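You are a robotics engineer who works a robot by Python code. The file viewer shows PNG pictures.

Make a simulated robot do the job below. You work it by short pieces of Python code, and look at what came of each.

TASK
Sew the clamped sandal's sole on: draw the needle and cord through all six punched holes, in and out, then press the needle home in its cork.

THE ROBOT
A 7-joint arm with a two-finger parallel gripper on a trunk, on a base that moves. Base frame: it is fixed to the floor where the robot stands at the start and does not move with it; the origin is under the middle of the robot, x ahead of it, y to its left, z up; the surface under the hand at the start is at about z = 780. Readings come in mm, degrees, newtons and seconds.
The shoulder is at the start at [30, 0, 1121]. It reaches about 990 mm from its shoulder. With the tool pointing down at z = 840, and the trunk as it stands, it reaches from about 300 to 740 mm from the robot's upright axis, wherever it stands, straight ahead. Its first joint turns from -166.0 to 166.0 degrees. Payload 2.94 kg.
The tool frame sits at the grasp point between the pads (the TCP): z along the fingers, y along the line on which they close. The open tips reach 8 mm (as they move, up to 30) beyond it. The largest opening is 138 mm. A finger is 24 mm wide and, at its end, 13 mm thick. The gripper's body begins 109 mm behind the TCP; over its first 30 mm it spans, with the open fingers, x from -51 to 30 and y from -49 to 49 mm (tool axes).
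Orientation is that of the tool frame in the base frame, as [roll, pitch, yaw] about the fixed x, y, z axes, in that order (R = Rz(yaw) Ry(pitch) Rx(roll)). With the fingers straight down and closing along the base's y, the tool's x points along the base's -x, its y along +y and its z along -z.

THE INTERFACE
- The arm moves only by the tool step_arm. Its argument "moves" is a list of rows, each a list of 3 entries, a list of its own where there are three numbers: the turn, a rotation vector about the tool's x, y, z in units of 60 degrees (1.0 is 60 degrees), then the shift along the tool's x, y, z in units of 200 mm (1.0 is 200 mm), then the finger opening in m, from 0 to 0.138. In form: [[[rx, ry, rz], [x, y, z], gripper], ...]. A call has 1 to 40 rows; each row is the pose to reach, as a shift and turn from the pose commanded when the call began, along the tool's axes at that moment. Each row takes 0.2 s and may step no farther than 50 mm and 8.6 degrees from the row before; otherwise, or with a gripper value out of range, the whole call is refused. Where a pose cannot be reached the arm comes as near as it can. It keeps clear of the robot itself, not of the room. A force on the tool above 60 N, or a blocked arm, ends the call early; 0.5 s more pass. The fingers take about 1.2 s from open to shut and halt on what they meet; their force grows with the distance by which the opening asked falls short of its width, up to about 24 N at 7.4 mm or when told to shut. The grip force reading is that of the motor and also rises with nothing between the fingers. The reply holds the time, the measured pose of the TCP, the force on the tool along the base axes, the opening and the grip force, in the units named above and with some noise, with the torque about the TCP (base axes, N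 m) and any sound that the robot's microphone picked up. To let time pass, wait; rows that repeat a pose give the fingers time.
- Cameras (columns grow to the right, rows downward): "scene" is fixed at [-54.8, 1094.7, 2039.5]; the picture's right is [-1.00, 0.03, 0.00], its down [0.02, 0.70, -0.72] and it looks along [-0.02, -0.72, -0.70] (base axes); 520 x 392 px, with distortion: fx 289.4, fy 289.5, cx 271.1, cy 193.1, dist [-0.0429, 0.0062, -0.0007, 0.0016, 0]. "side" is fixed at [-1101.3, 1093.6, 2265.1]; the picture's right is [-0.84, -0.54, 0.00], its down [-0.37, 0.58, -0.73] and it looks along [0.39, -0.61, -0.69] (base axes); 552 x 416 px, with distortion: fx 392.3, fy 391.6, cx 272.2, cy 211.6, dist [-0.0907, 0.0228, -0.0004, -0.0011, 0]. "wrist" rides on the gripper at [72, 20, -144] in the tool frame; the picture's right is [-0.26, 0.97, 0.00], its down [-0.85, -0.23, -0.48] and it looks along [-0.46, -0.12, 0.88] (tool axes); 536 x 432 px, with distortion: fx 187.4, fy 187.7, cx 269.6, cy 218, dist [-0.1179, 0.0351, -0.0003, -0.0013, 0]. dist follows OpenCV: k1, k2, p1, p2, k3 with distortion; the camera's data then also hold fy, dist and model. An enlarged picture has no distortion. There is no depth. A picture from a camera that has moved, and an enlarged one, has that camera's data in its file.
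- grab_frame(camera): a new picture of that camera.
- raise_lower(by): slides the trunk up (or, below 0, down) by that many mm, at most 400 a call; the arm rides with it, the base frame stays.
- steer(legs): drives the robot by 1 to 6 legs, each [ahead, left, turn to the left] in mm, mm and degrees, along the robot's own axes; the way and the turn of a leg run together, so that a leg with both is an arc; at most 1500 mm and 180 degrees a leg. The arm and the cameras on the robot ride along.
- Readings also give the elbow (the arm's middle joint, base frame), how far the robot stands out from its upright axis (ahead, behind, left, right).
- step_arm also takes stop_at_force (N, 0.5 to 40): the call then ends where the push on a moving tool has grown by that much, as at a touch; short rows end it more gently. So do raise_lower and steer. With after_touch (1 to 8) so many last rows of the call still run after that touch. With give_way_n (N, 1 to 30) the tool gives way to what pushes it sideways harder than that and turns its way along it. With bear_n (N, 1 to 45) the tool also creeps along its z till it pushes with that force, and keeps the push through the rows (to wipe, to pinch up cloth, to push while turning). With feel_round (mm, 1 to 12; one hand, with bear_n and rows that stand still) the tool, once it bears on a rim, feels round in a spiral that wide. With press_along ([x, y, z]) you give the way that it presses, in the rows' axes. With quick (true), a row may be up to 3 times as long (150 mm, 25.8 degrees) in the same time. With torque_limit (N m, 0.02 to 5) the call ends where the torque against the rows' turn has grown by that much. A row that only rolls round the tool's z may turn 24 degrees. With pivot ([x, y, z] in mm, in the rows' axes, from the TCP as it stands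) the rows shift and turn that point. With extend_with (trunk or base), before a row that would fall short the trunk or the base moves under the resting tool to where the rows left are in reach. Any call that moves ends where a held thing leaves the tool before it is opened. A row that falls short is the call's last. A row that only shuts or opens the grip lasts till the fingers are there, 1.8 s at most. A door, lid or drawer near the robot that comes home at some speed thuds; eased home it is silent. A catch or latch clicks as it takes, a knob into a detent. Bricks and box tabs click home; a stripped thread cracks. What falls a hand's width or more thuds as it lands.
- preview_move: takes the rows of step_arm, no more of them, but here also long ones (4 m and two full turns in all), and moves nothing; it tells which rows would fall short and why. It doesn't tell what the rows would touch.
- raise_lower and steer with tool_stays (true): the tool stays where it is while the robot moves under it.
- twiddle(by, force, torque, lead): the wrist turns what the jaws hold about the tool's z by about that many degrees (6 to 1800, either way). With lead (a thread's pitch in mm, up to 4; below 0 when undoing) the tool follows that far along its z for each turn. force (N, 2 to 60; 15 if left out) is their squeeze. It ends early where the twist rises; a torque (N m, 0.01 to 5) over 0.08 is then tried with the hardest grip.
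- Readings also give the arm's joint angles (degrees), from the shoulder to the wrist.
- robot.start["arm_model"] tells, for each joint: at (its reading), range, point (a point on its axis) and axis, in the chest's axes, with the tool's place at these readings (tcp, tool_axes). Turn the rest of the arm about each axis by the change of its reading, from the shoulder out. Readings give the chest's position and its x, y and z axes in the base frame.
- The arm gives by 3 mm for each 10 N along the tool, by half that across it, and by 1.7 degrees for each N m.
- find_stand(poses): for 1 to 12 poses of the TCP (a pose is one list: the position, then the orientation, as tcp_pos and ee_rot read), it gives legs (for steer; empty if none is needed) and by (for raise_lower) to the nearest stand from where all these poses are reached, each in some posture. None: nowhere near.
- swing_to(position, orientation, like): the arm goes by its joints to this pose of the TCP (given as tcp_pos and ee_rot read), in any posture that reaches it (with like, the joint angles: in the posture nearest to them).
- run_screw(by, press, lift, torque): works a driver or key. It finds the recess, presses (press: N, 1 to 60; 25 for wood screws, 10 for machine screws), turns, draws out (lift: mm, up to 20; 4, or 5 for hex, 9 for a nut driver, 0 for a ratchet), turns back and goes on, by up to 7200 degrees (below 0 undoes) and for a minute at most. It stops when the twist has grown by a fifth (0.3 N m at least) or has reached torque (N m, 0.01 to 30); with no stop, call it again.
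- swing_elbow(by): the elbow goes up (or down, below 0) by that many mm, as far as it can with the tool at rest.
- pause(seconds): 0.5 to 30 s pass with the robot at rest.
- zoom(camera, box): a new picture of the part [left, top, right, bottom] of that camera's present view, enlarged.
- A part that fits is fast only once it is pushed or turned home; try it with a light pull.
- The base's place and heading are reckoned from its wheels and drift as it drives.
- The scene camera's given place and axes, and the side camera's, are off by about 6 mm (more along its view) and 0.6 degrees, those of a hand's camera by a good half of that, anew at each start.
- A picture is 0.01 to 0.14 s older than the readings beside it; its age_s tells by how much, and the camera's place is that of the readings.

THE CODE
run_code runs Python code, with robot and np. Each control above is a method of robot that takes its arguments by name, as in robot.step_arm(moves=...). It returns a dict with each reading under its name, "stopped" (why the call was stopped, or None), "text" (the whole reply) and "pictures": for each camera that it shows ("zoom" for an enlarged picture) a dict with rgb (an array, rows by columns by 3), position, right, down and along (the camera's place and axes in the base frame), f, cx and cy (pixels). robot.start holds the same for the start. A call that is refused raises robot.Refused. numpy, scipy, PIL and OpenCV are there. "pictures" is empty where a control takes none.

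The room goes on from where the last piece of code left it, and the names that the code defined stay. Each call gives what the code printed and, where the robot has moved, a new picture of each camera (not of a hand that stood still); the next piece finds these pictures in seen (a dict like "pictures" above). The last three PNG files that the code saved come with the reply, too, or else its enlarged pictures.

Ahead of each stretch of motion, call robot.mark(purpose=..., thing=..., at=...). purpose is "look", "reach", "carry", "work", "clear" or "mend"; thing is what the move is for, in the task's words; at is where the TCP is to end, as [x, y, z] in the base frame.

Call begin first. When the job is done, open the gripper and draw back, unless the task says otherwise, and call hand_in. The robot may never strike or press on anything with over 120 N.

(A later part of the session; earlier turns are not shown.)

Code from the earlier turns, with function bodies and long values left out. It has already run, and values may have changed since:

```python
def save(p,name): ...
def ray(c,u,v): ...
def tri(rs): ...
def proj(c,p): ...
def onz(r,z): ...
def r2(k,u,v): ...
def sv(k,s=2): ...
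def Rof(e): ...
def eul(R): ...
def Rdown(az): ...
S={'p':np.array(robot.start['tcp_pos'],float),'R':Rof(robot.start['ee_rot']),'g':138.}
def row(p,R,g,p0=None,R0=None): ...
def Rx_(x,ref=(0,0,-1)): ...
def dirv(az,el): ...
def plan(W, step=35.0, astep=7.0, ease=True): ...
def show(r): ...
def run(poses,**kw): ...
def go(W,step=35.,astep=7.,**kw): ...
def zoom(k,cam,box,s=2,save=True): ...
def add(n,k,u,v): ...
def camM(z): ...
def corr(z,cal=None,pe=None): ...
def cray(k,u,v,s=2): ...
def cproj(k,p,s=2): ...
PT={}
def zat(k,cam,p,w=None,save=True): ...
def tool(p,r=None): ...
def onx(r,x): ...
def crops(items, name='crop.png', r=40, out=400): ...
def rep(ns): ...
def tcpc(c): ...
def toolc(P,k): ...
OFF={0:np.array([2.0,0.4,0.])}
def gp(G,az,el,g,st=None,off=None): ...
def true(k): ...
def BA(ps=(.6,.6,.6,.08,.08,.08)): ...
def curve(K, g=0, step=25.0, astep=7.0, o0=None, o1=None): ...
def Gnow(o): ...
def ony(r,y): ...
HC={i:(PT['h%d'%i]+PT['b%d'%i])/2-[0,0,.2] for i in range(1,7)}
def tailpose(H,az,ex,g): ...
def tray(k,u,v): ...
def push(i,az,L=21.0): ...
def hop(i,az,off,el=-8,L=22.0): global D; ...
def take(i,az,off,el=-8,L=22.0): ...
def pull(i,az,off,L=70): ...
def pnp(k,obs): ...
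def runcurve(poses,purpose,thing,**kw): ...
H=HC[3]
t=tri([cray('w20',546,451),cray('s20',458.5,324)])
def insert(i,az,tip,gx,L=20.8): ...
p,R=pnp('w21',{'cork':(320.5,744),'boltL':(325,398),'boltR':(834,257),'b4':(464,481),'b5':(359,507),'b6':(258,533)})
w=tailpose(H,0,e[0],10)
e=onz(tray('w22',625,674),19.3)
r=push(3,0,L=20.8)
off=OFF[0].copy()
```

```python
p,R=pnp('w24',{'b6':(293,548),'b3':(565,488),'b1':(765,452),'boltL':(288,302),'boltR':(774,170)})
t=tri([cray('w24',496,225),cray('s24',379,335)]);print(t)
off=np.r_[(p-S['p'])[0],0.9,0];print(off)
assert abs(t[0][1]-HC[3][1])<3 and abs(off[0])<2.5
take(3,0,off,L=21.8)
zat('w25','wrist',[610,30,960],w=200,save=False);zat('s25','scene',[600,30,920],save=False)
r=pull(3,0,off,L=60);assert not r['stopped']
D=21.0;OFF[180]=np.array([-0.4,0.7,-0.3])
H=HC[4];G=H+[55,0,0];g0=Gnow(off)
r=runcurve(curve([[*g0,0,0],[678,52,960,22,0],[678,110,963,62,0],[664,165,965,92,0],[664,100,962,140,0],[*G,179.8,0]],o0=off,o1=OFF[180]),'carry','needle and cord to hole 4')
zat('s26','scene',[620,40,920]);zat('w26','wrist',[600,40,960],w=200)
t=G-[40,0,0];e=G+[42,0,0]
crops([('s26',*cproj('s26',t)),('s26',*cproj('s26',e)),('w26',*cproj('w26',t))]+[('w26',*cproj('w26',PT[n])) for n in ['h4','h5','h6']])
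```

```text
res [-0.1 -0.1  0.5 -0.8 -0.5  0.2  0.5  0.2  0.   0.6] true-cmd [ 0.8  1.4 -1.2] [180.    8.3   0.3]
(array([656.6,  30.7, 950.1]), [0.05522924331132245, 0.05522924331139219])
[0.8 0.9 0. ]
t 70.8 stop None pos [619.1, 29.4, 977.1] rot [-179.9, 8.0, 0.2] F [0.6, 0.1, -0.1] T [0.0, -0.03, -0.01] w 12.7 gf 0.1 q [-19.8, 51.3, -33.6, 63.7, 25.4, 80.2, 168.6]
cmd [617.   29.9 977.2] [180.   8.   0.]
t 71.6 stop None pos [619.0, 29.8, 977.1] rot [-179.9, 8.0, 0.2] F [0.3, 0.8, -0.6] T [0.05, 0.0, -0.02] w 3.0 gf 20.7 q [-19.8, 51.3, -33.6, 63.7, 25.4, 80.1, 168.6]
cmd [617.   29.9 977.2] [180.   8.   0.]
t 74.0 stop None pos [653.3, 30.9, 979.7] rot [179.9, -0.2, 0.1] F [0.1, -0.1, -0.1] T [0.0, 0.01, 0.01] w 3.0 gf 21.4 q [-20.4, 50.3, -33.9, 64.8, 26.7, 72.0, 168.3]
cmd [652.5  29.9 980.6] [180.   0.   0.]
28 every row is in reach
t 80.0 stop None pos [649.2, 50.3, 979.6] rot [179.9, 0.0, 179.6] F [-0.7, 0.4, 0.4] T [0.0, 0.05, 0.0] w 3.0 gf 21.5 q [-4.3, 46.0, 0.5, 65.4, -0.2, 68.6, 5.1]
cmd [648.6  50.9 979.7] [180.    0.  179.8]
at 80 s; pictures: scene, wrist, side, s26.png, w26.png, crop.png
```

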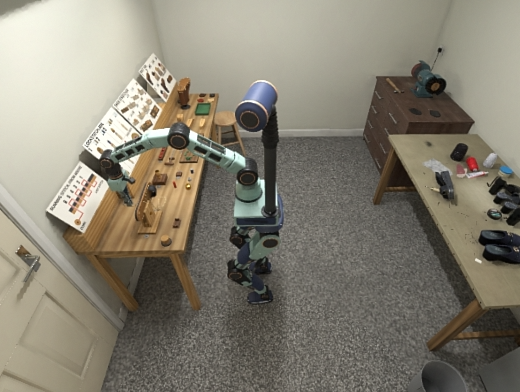

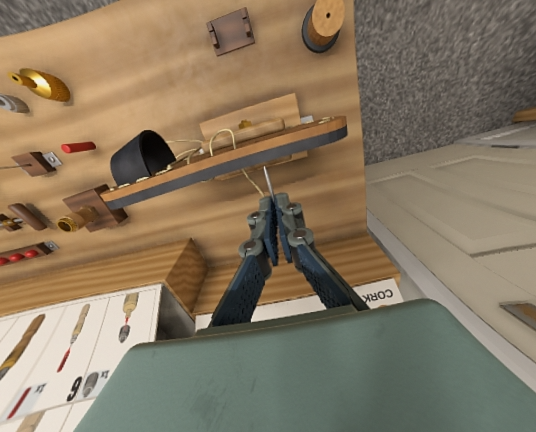

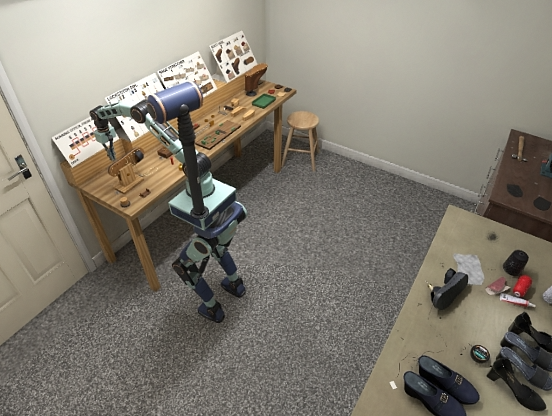

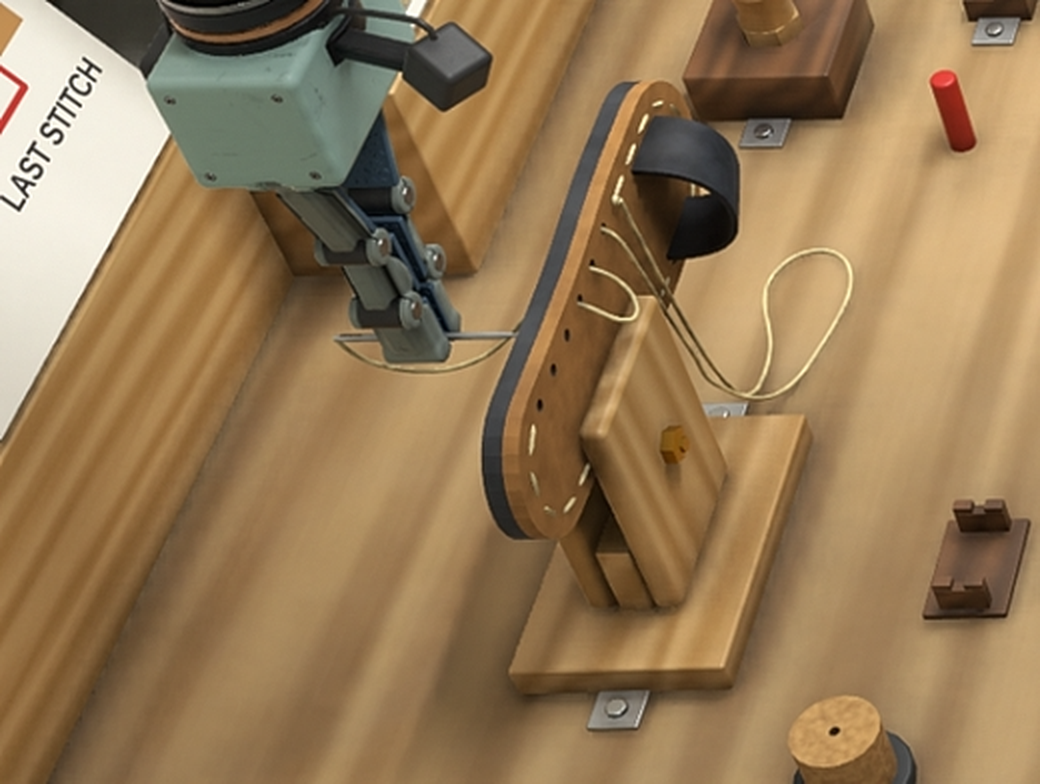

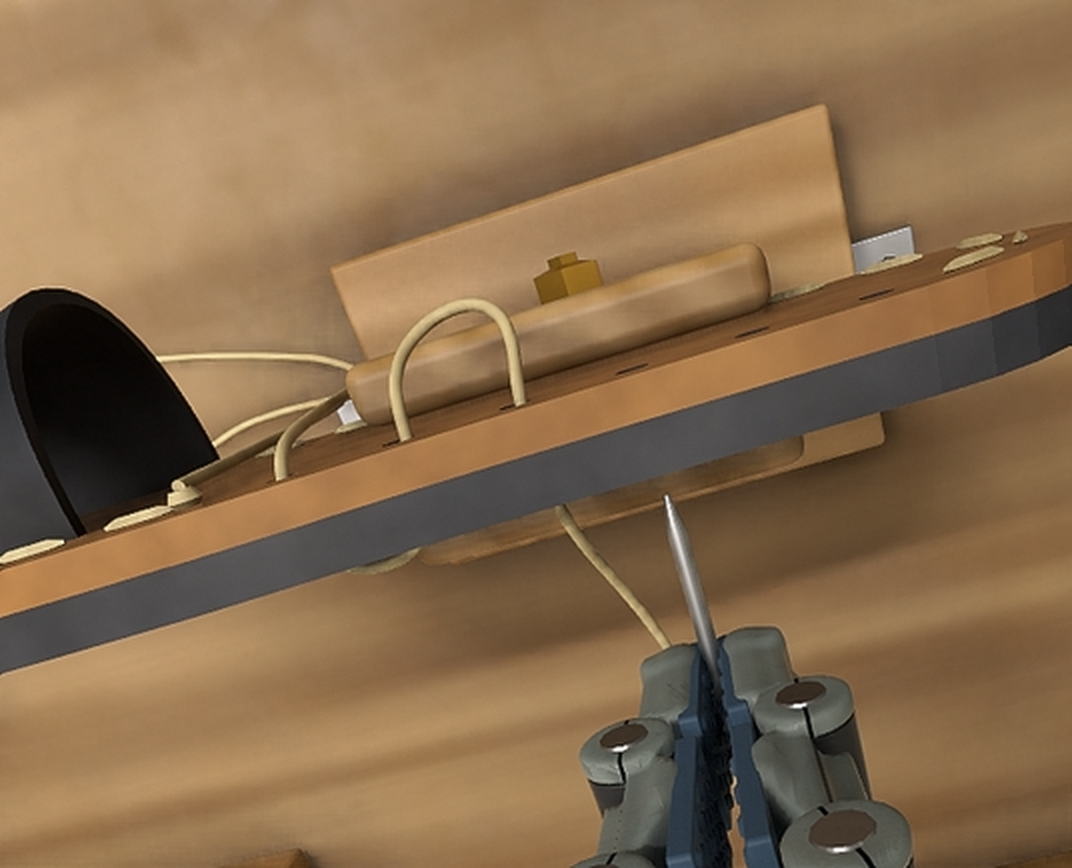

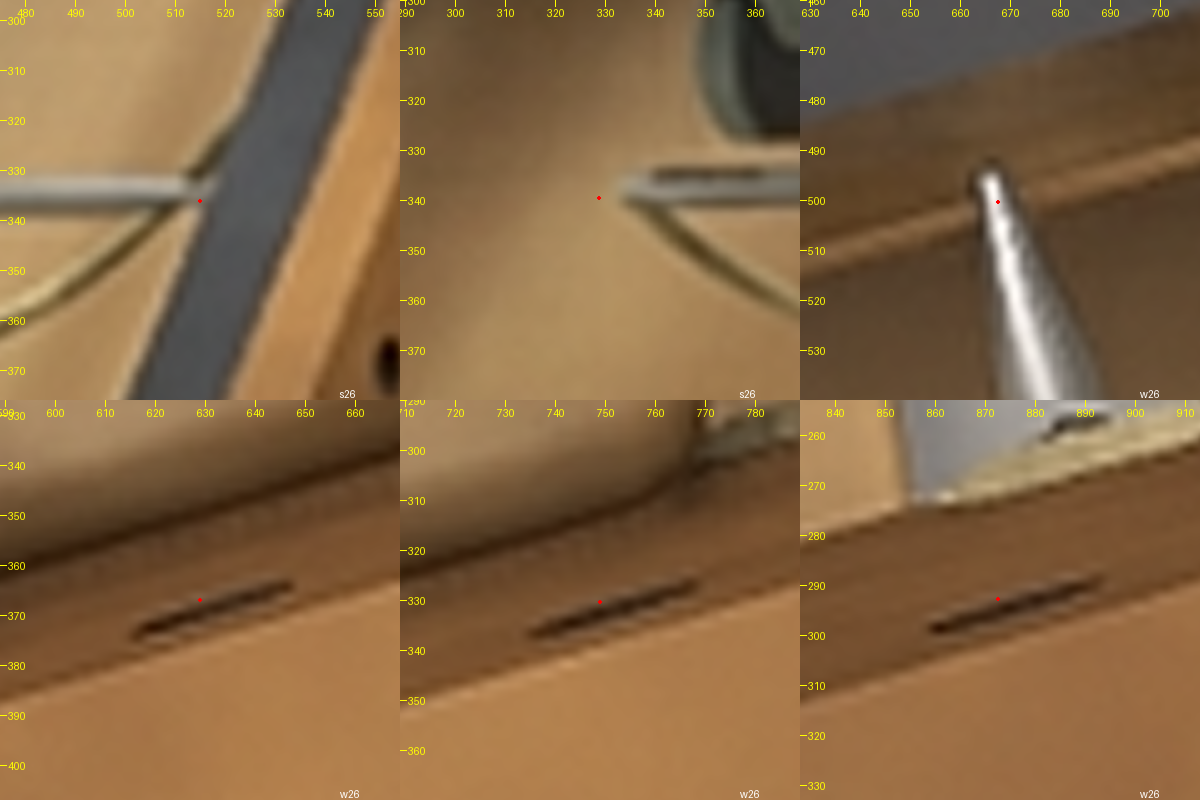

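```python
p,R=pnp('w26',{'h4':(632,368.7),'h5':(751.5,332),'h6':(876,294)})
t=tri([cray('w26',666,493.5),cray('s26',519.5,333.4)]);print(t,(t[0]-p)@R,H,ony(cray('s26',333,338),t[0][1]))
r=insert(4,180,t[0],p[0])
zat('s27','scene',[620,40,920]);zat('w27','wrist',[590,40,960],w=200)
```

```text
res [-0.2 -0.3  0.4 -0.1 -0.4  0.3] true-cmd [-0.6 -0.   0.2] [179.8   0.  179.5]
(array([606.1,  51.4, 959.7]), [0.2149628591461067, 0.21496285914610916]) [41.9  0.  20.2] [593.2  51.6 958.4] [688.2  51.4 959. ]
corr [ 0.   0.3 -1.3] gap 4.777600076147474 travel 33.988151951762305
t 82.8 stop None pos [614.0, 51.7, 977.3] rot [179.8, 0.1, 179.6] F [0.1, -0.4, 0.4] T [-0.01, 0.04, 0.03] w 3.0 gf 21.1 q [-4.6, 40.1, 0.5, 76.1, -0.2, 63.7, 5.5]
cmd [614.6  51.2 978.3] [180.    0.  179.8]
at 83 s; pictures: scene, wrist, side, s27.png, w27.png
```

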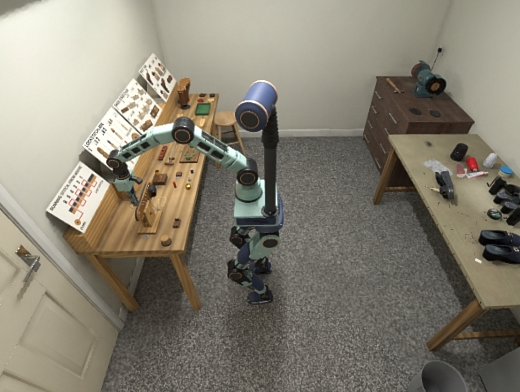

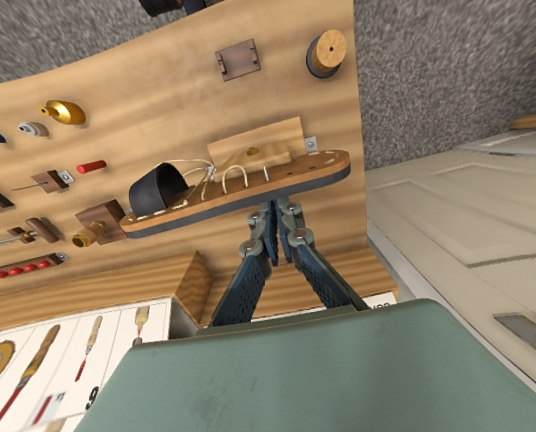

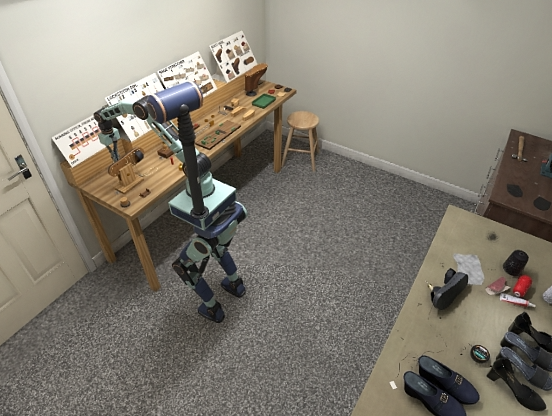

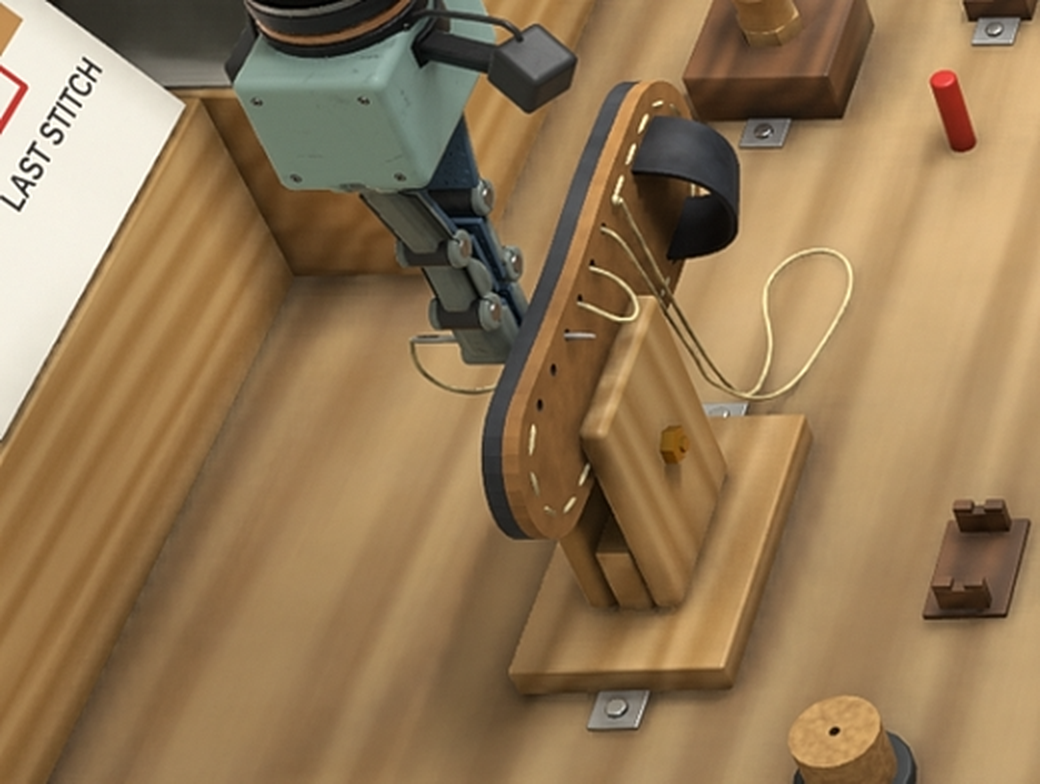

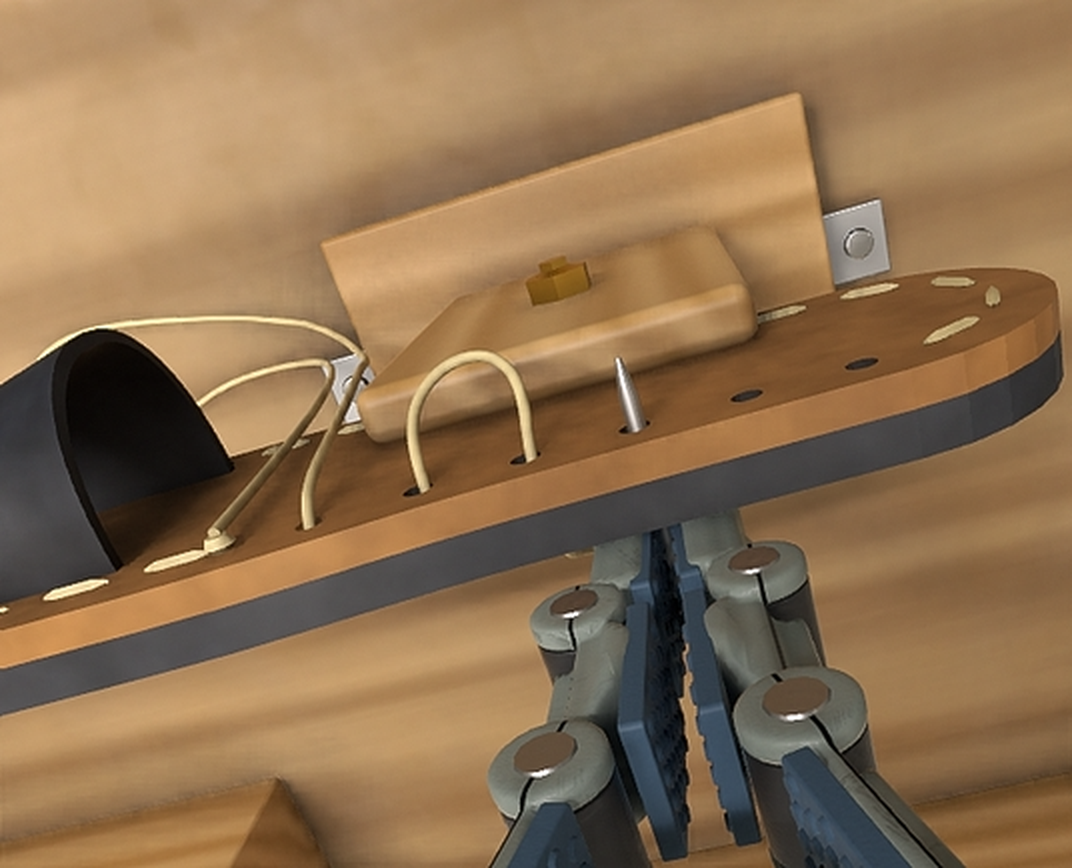

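```python
p,R=pnp('w27',{'boltL':(859,243),'h4':(634,428),'h5':(747,396),'h6':(862,364)})
e=ony(cray('s27',412,341),H[1]);print(e)
OFF[180]=np.array([-0.6,0.4,-0.3]);D=20.1
w=tailpose(H,180,e[0]+0.6,10)
robot.mark(purpose='reach',thing='eye end of the needle',at=w[0].tolist())
r=go([(S['p'],None,10),w])
zat('s28','scene',[620,40,920]);zat('w28','wrist',[610,50,960],w=200)
```

```text
res [ 0.7  1.  -0.1 -0.6 -0.5 -0.1  0.3 -0.2] true-cmd [-0.4  0.5 -1. ] [179.8  -0.1 179.5]
[654.2  51.6 956.4]
t 85.1 stop None pos [660.4, 52.4, 969.9] rot [-180.0, -7.5, -179.9] F [0.6, -0.6, 0.2] T [-0.01, -0.04, -0.01] w 9.6 gf 0.0 q [-4.2, 56.6, 0.7, 47.3, -0.1, 83.5, 4.5]
cmd [659.7  51.2 970.3] [180.   -7.5 180. ]
at 85 s; pictures: scene, wrist, side, s28.png, w28.png
```

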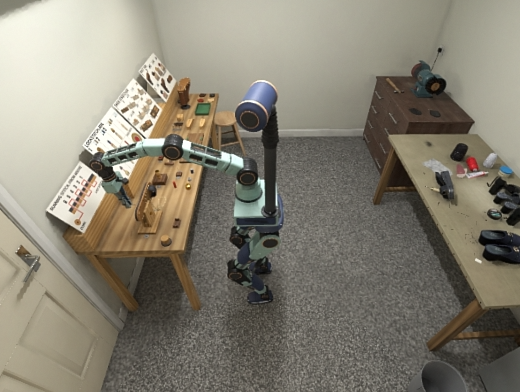

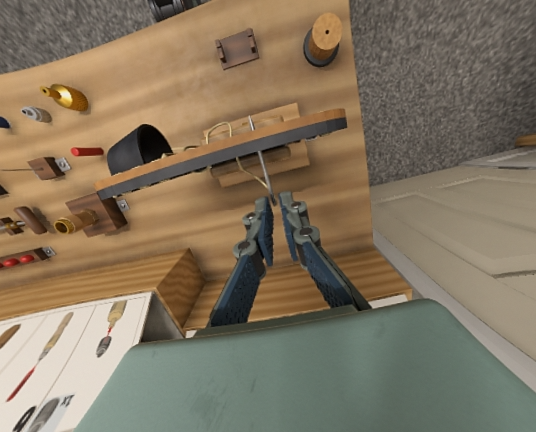

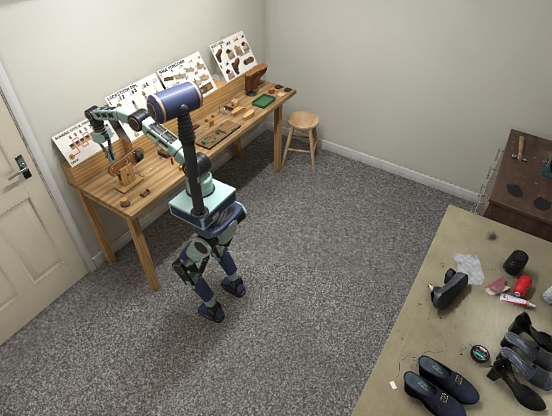

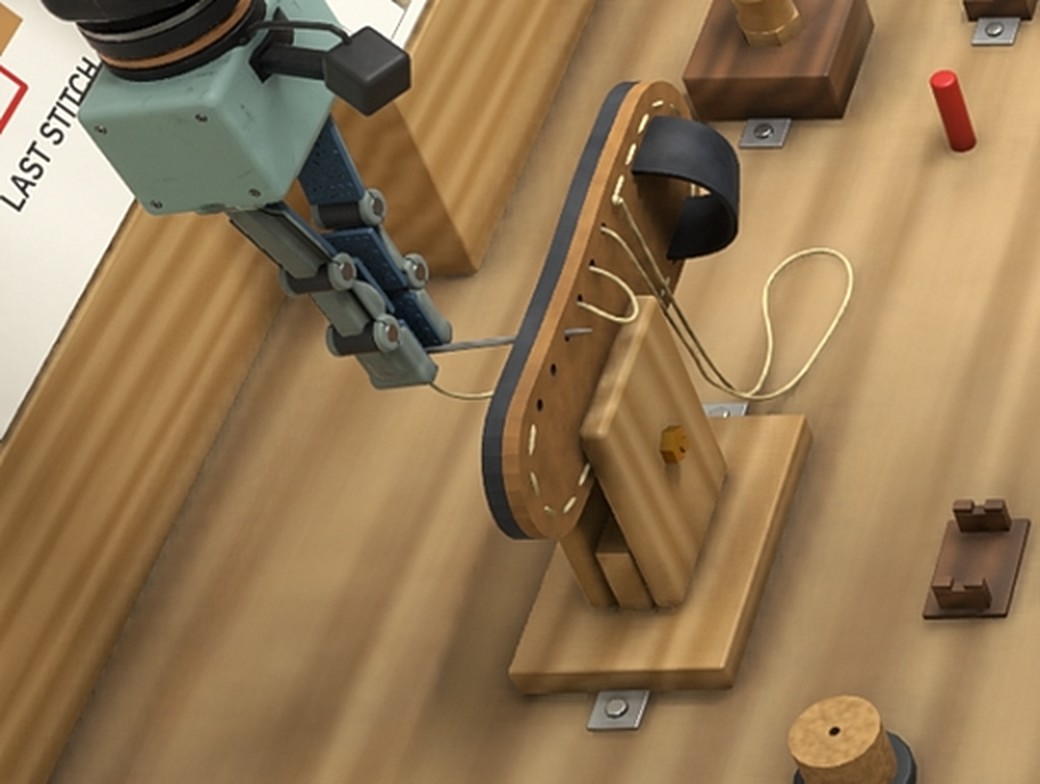

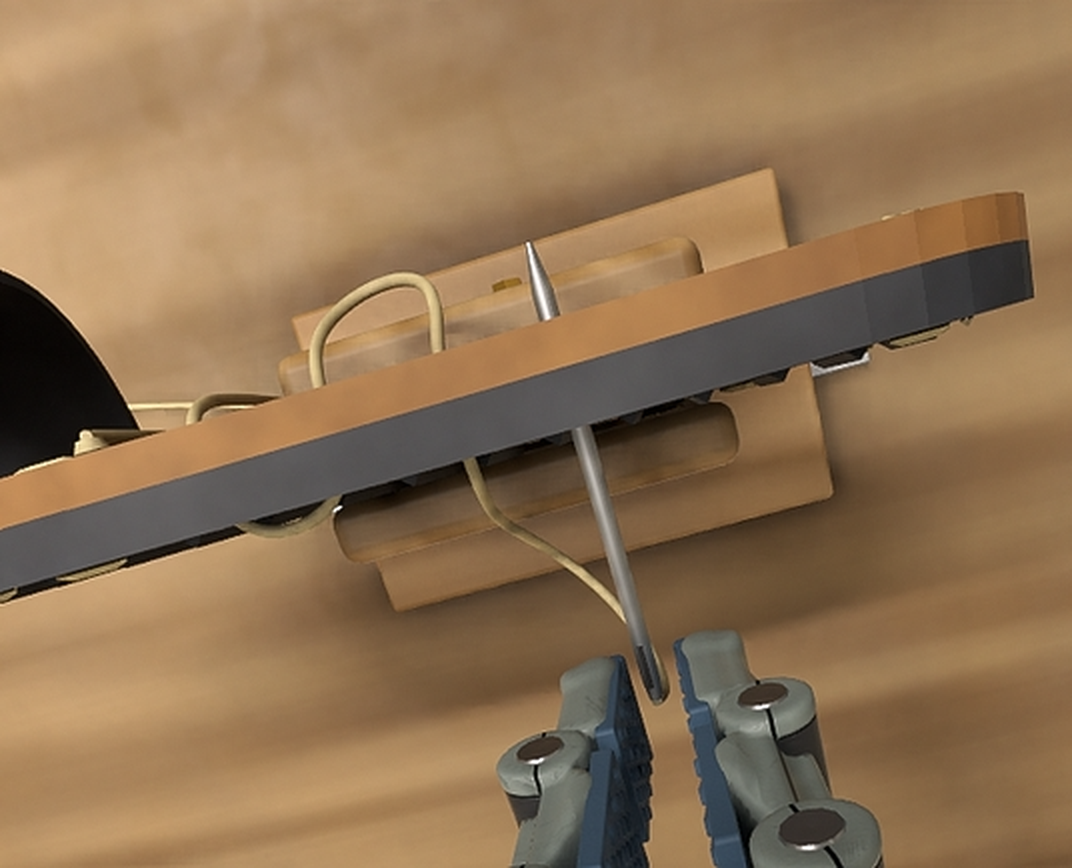

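```python
e=onz(tray('w28',659,704),19.3);print(e)
assert -2<e[0]<5
r=push(4,180,L=20.8)
assert not r['stopped']
zat('w29','wrist',[570,50,960],w=200)
off=np.array([0.2,0.6,-0.3])
hop(4,180,off)
zat('s30','scene',[570,40,920]);zat('w30','wrist',[575,50,960],w=200)
```

```text
[ 1.7 -0.2 19.3]
t 85.8 stop None pos [660.5, 52.3, 969.6] rot [-180.0, -7.5, -179.9] F [-0.3, 0.0, 0.6] T [-0.02, -0.05, 0.0] w 3.2 gf 21.1 q [-4.2, 56.6, 0.7, 47.3, -0.1, 83.6, 4.5]
cmd [659.7  51.2 970.3] [180.   -7.5 180. ]
t 88.8 stop None pos [614.5, 52.1, 978.4] rot [179.7, -0.1, -180.0] F [0.1, -0.6, 0.2] T [-0.04, 0.02, -0.02] w 2.6 gf 20.6 q [-4.5, 40.2, 0.7, 75.9, -0.2, 64.0, 5.0]
cmd [614.6  51.2 978.8] [180.   0. 180.]
t 90.6 stop None pos [567.0, 50.8, 992.9] rot [179.9, 8.0, -179.9] F [-0.3, -0.3, 0.4] T [-0.02, 0.0, -0.01] w 12.8 gf 0.0 q [-5.6, 26.6, 0.3, 96.9, -1.2, 48.6, 6.4]
cmd [567.2  51.  993.8] [180.   8. 180.]
at 91 s; pictures: scene, wrist, side, w29.png, s30.png, w30.png
```

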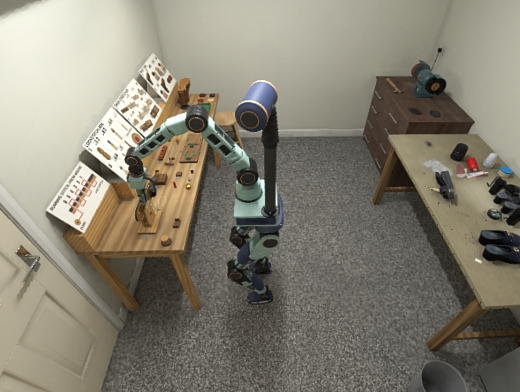

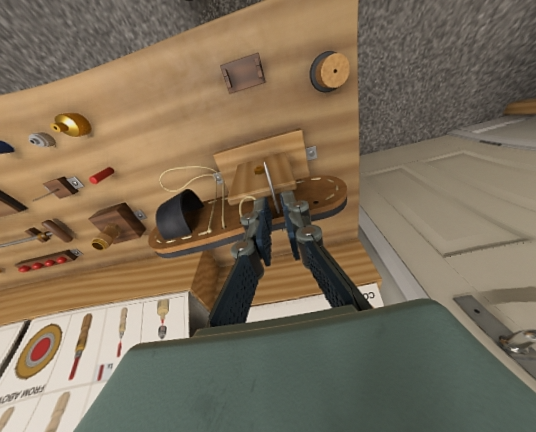

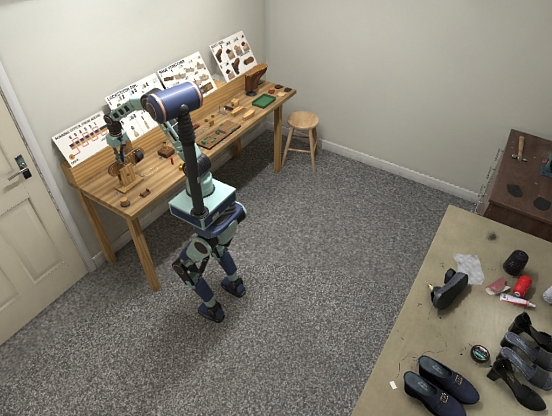

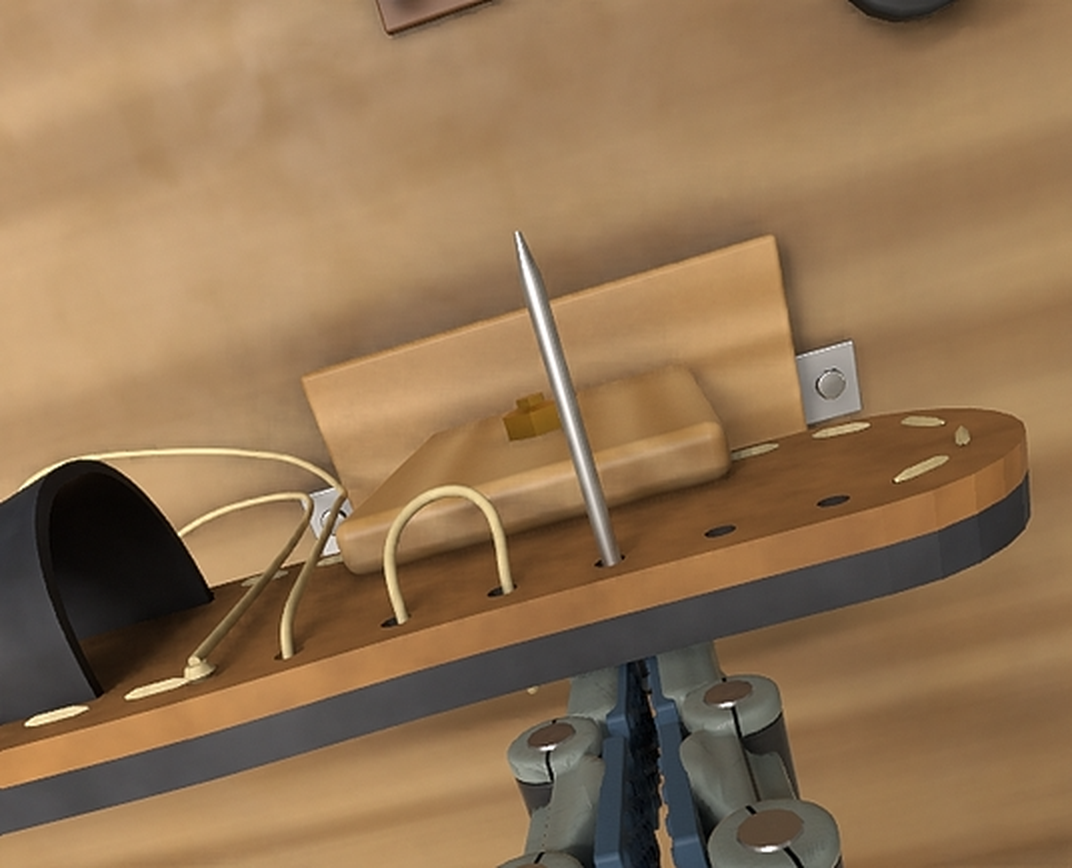

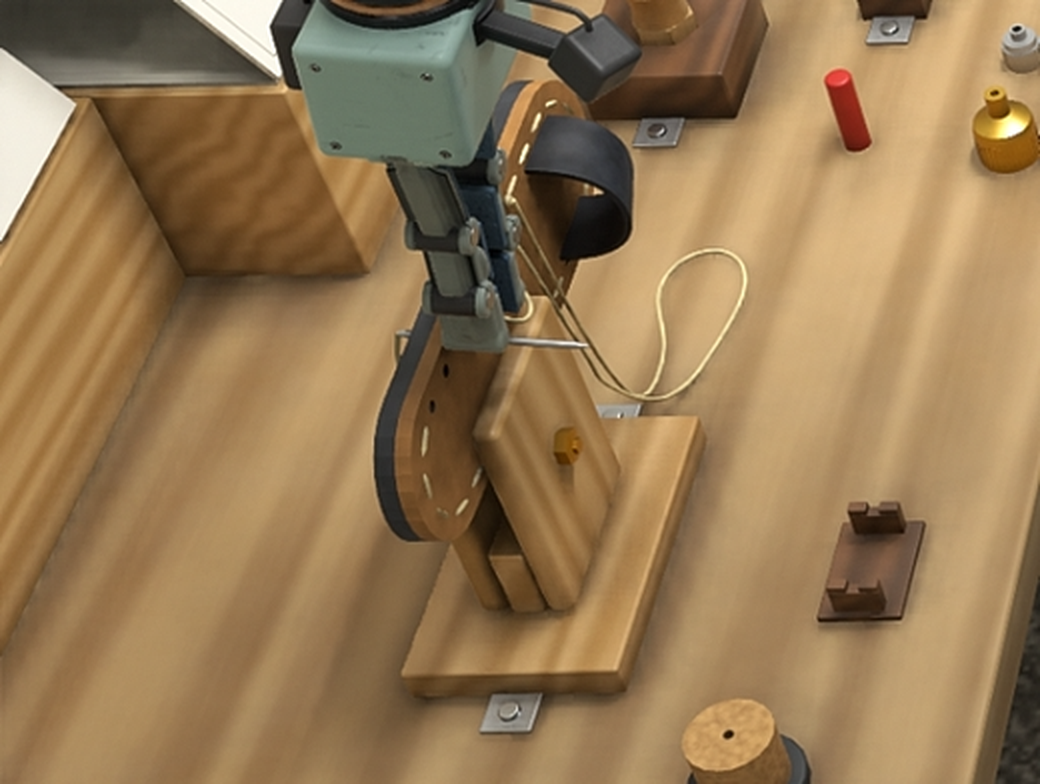

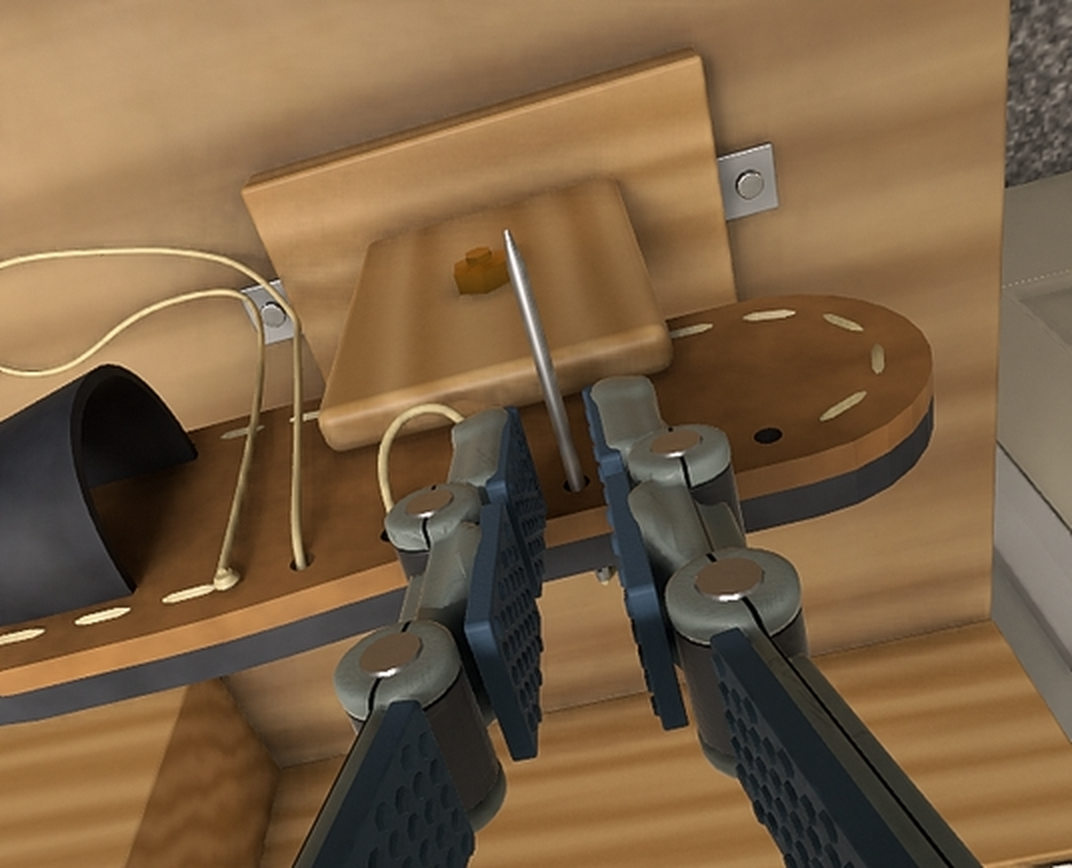

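```python
p,R=pnp('w30',{'h6':(767,435.5),'h4':(576,485),'h1':(301,563),'boltL':(750,184),'boltR':(271,314)})
t=tri([cray('w30',506,229),cray('s30',587,346)]);print(t)
off=np.r_[(p-S['p'])[0],0.6,-0.3];print(off)
assert abs(t[0][1]-HC[4][1])<3 and abs(off[0])<2.5
take(4,180,off,L=21.9)
zat('w31','wrist',[575,50,960],w=200,save=False)
r=pull(4,180,off,L=62);assert not r['stopped']
r=runcurve(curve([[*Gnow(off),180,0],[495,80,960,155,0],[425,225,968,128,0]],o0=off,o1=off,step=22),'work','cord through holes 3 and 4')
zat('s32','scene',[540,40,920],w=100);zat('d32','side',[540,40,920],w=110)
```

```text
res [ 0.8  0.3  0.  -1.3 -0.7  0.2 -0.3  0.4  0.7  0.9] true-cmd [-0.5  0.6 -1. ] [ 179.9    7.9 -179.9]
(array([531.1,  51.7, 950. ]), [0.4679141691952803, 0.4679141691953415])
[-0.5  0.6 -0.3]
t 91.8 stop None pos [569.3, 50.0, 976.9] rot [179.9, 8.0, -179.9] F [0.9, -0.4, -1.0] T [0.0, -0.01, 0.01] w 12.8 gf 0.0 q [-5.6, 28.2, 0.2, 97.5, -1.2, 46.5, 6.5]
cmd [569.   51.  976.8] [180.   8. 180.]
t 92.5 stop None pos [569.4, 50.0, 976.9] rot [179.9, 8.0, -179.9] F [-0.2, -1.0, 0.0] T [0.03, -0.02, -0.01] w 3.2 gf 21.0 q [-5.6, 28.2, 0.2, 97.5, -1.2, 46.5, 6.5]
cmd [569.   51.  976.8] [180.   8. 180.]
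t 95.0 stop None pos [532.2, 51.3, 980.0] rot [180.0, -0.2, 180.0] F [-0.6, -0.3, 0.4] T [0.01, 0.01, 0.0] w 3.2 gf 21.2 q [-5.3, 27.8, 0.7, 96.9, -0.4, 55.4, 6.1]
cmd [531.7  51.  980.2] [180.   0. 180.]
13 every row is in reach
t: 97.8
tcp_pos: [425.9, 225.5, 988.9]
ee_rot: [-180.0, 0.3, 128.2]
ft_force: [-0.5, -0.2, 0.3]
torque: [0.02, -0.01, 0.0]
grip_width: 0.0
grip_force: 18.6
joint angles: [-33.6, 20.3, -4.6, 107.3, 1.6, 52.5, 80.0]
elbow: [161.6, 83.9, 1448.1]
joints allow a turn about the tool's z of: [140.0, -300.0]
trunk travel left (down, up): [-341.0, 113.0]
robot x, y, heading: [0.2, -2.3, 0.1]
stands out: [481.0, 283.0, 317.0, 283.0]
chest position: [0.9, 0.8, 1122.3]
chest axes: [[1.0, 0.0002, 0.0001], [-0.0002, 1.0, -0.0001], [-0.0001, 0.0001, 1.0]]
heard: thud
stopped in row 13: the held thing left the tool; the commanded pose is now the measured one
t 97.8 stop stopped in row 13: the held thing left the tool; the commanded pose is now the measured one pos [425.9, 225.5, 988.9] rot [-180.0, 0.3, 128.2] F [-0.5, -0.2, 0.3] T [0.02, -0.01, 0.0] w 0.0 gf 18.6 q [-33.6, 20.3, -4.6, 107.3, 1.6, 52.5, 80.0]
cmd [425.9 225.5 988.9] [-180.     0.3  128.2]
at 98 s; pictures: scene, wrist, side, s32.png, d32.png
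```

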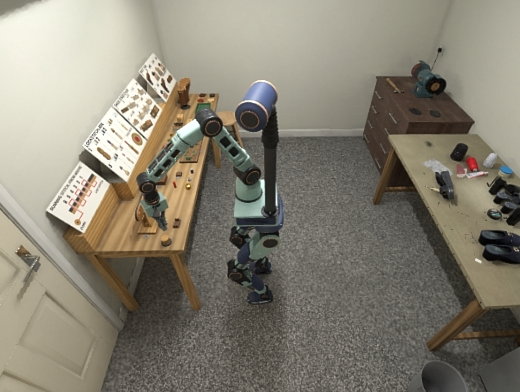

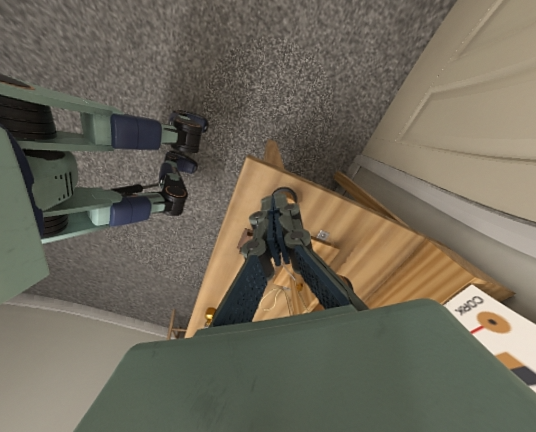

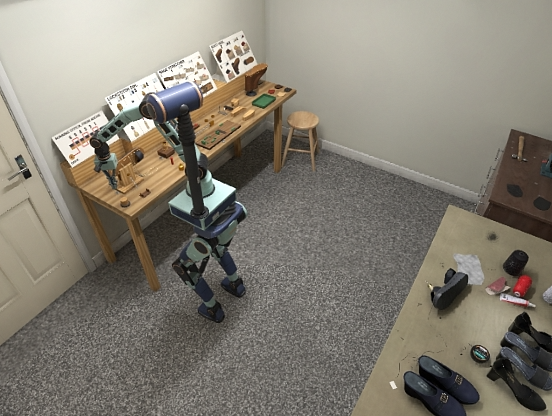

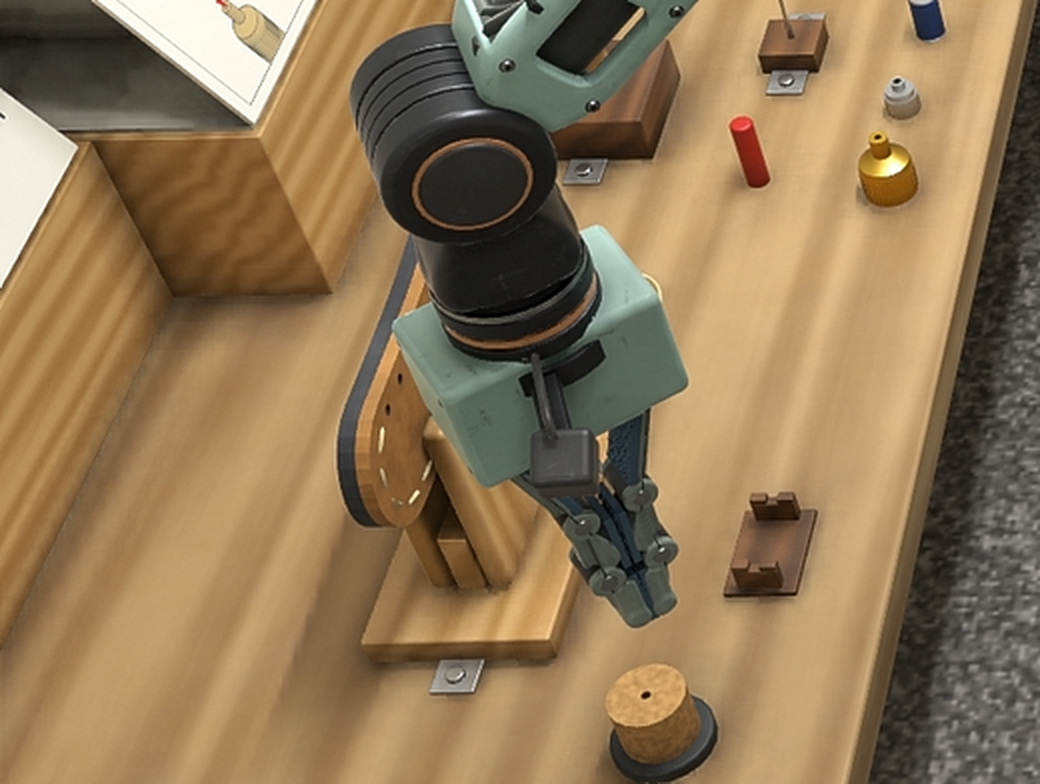

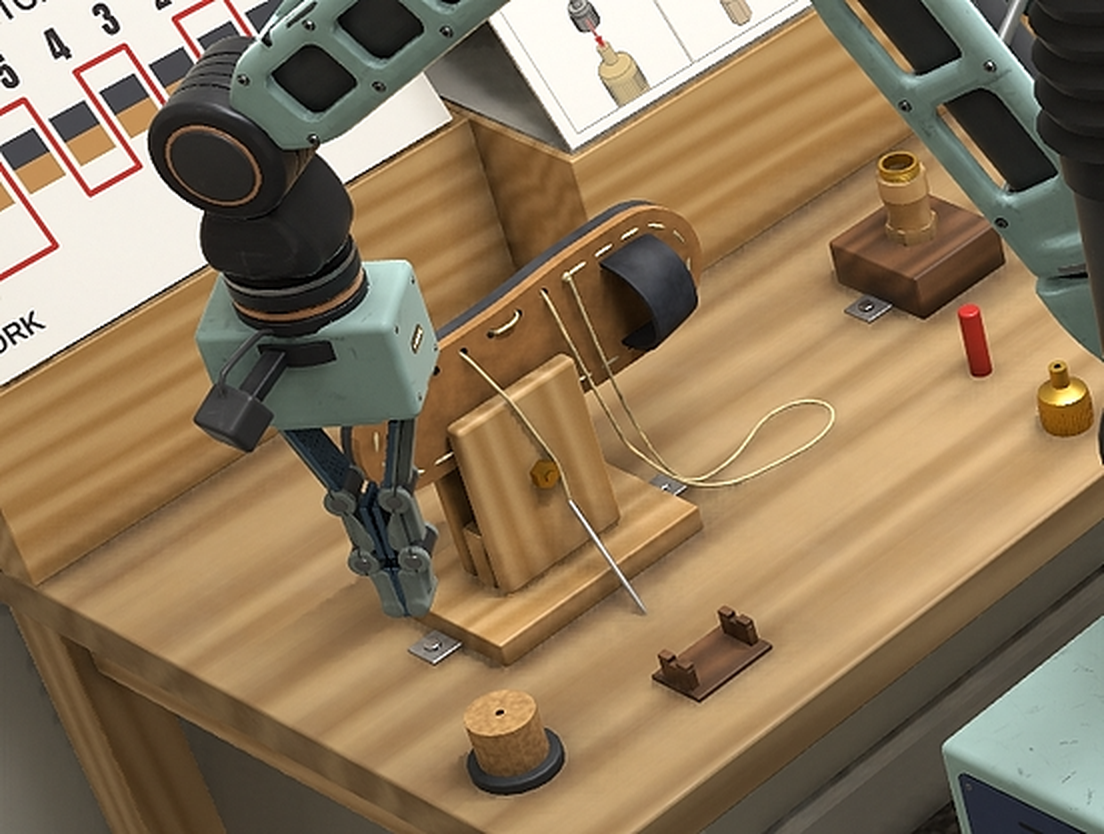

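```python
zat('d33','side',[560,30,880],w=60);zat('w33','wrist',[560,30,870],w=110);sv('w31')
```

```text
at 98 s; pictures: d33.png, w33.png, w31.png
```

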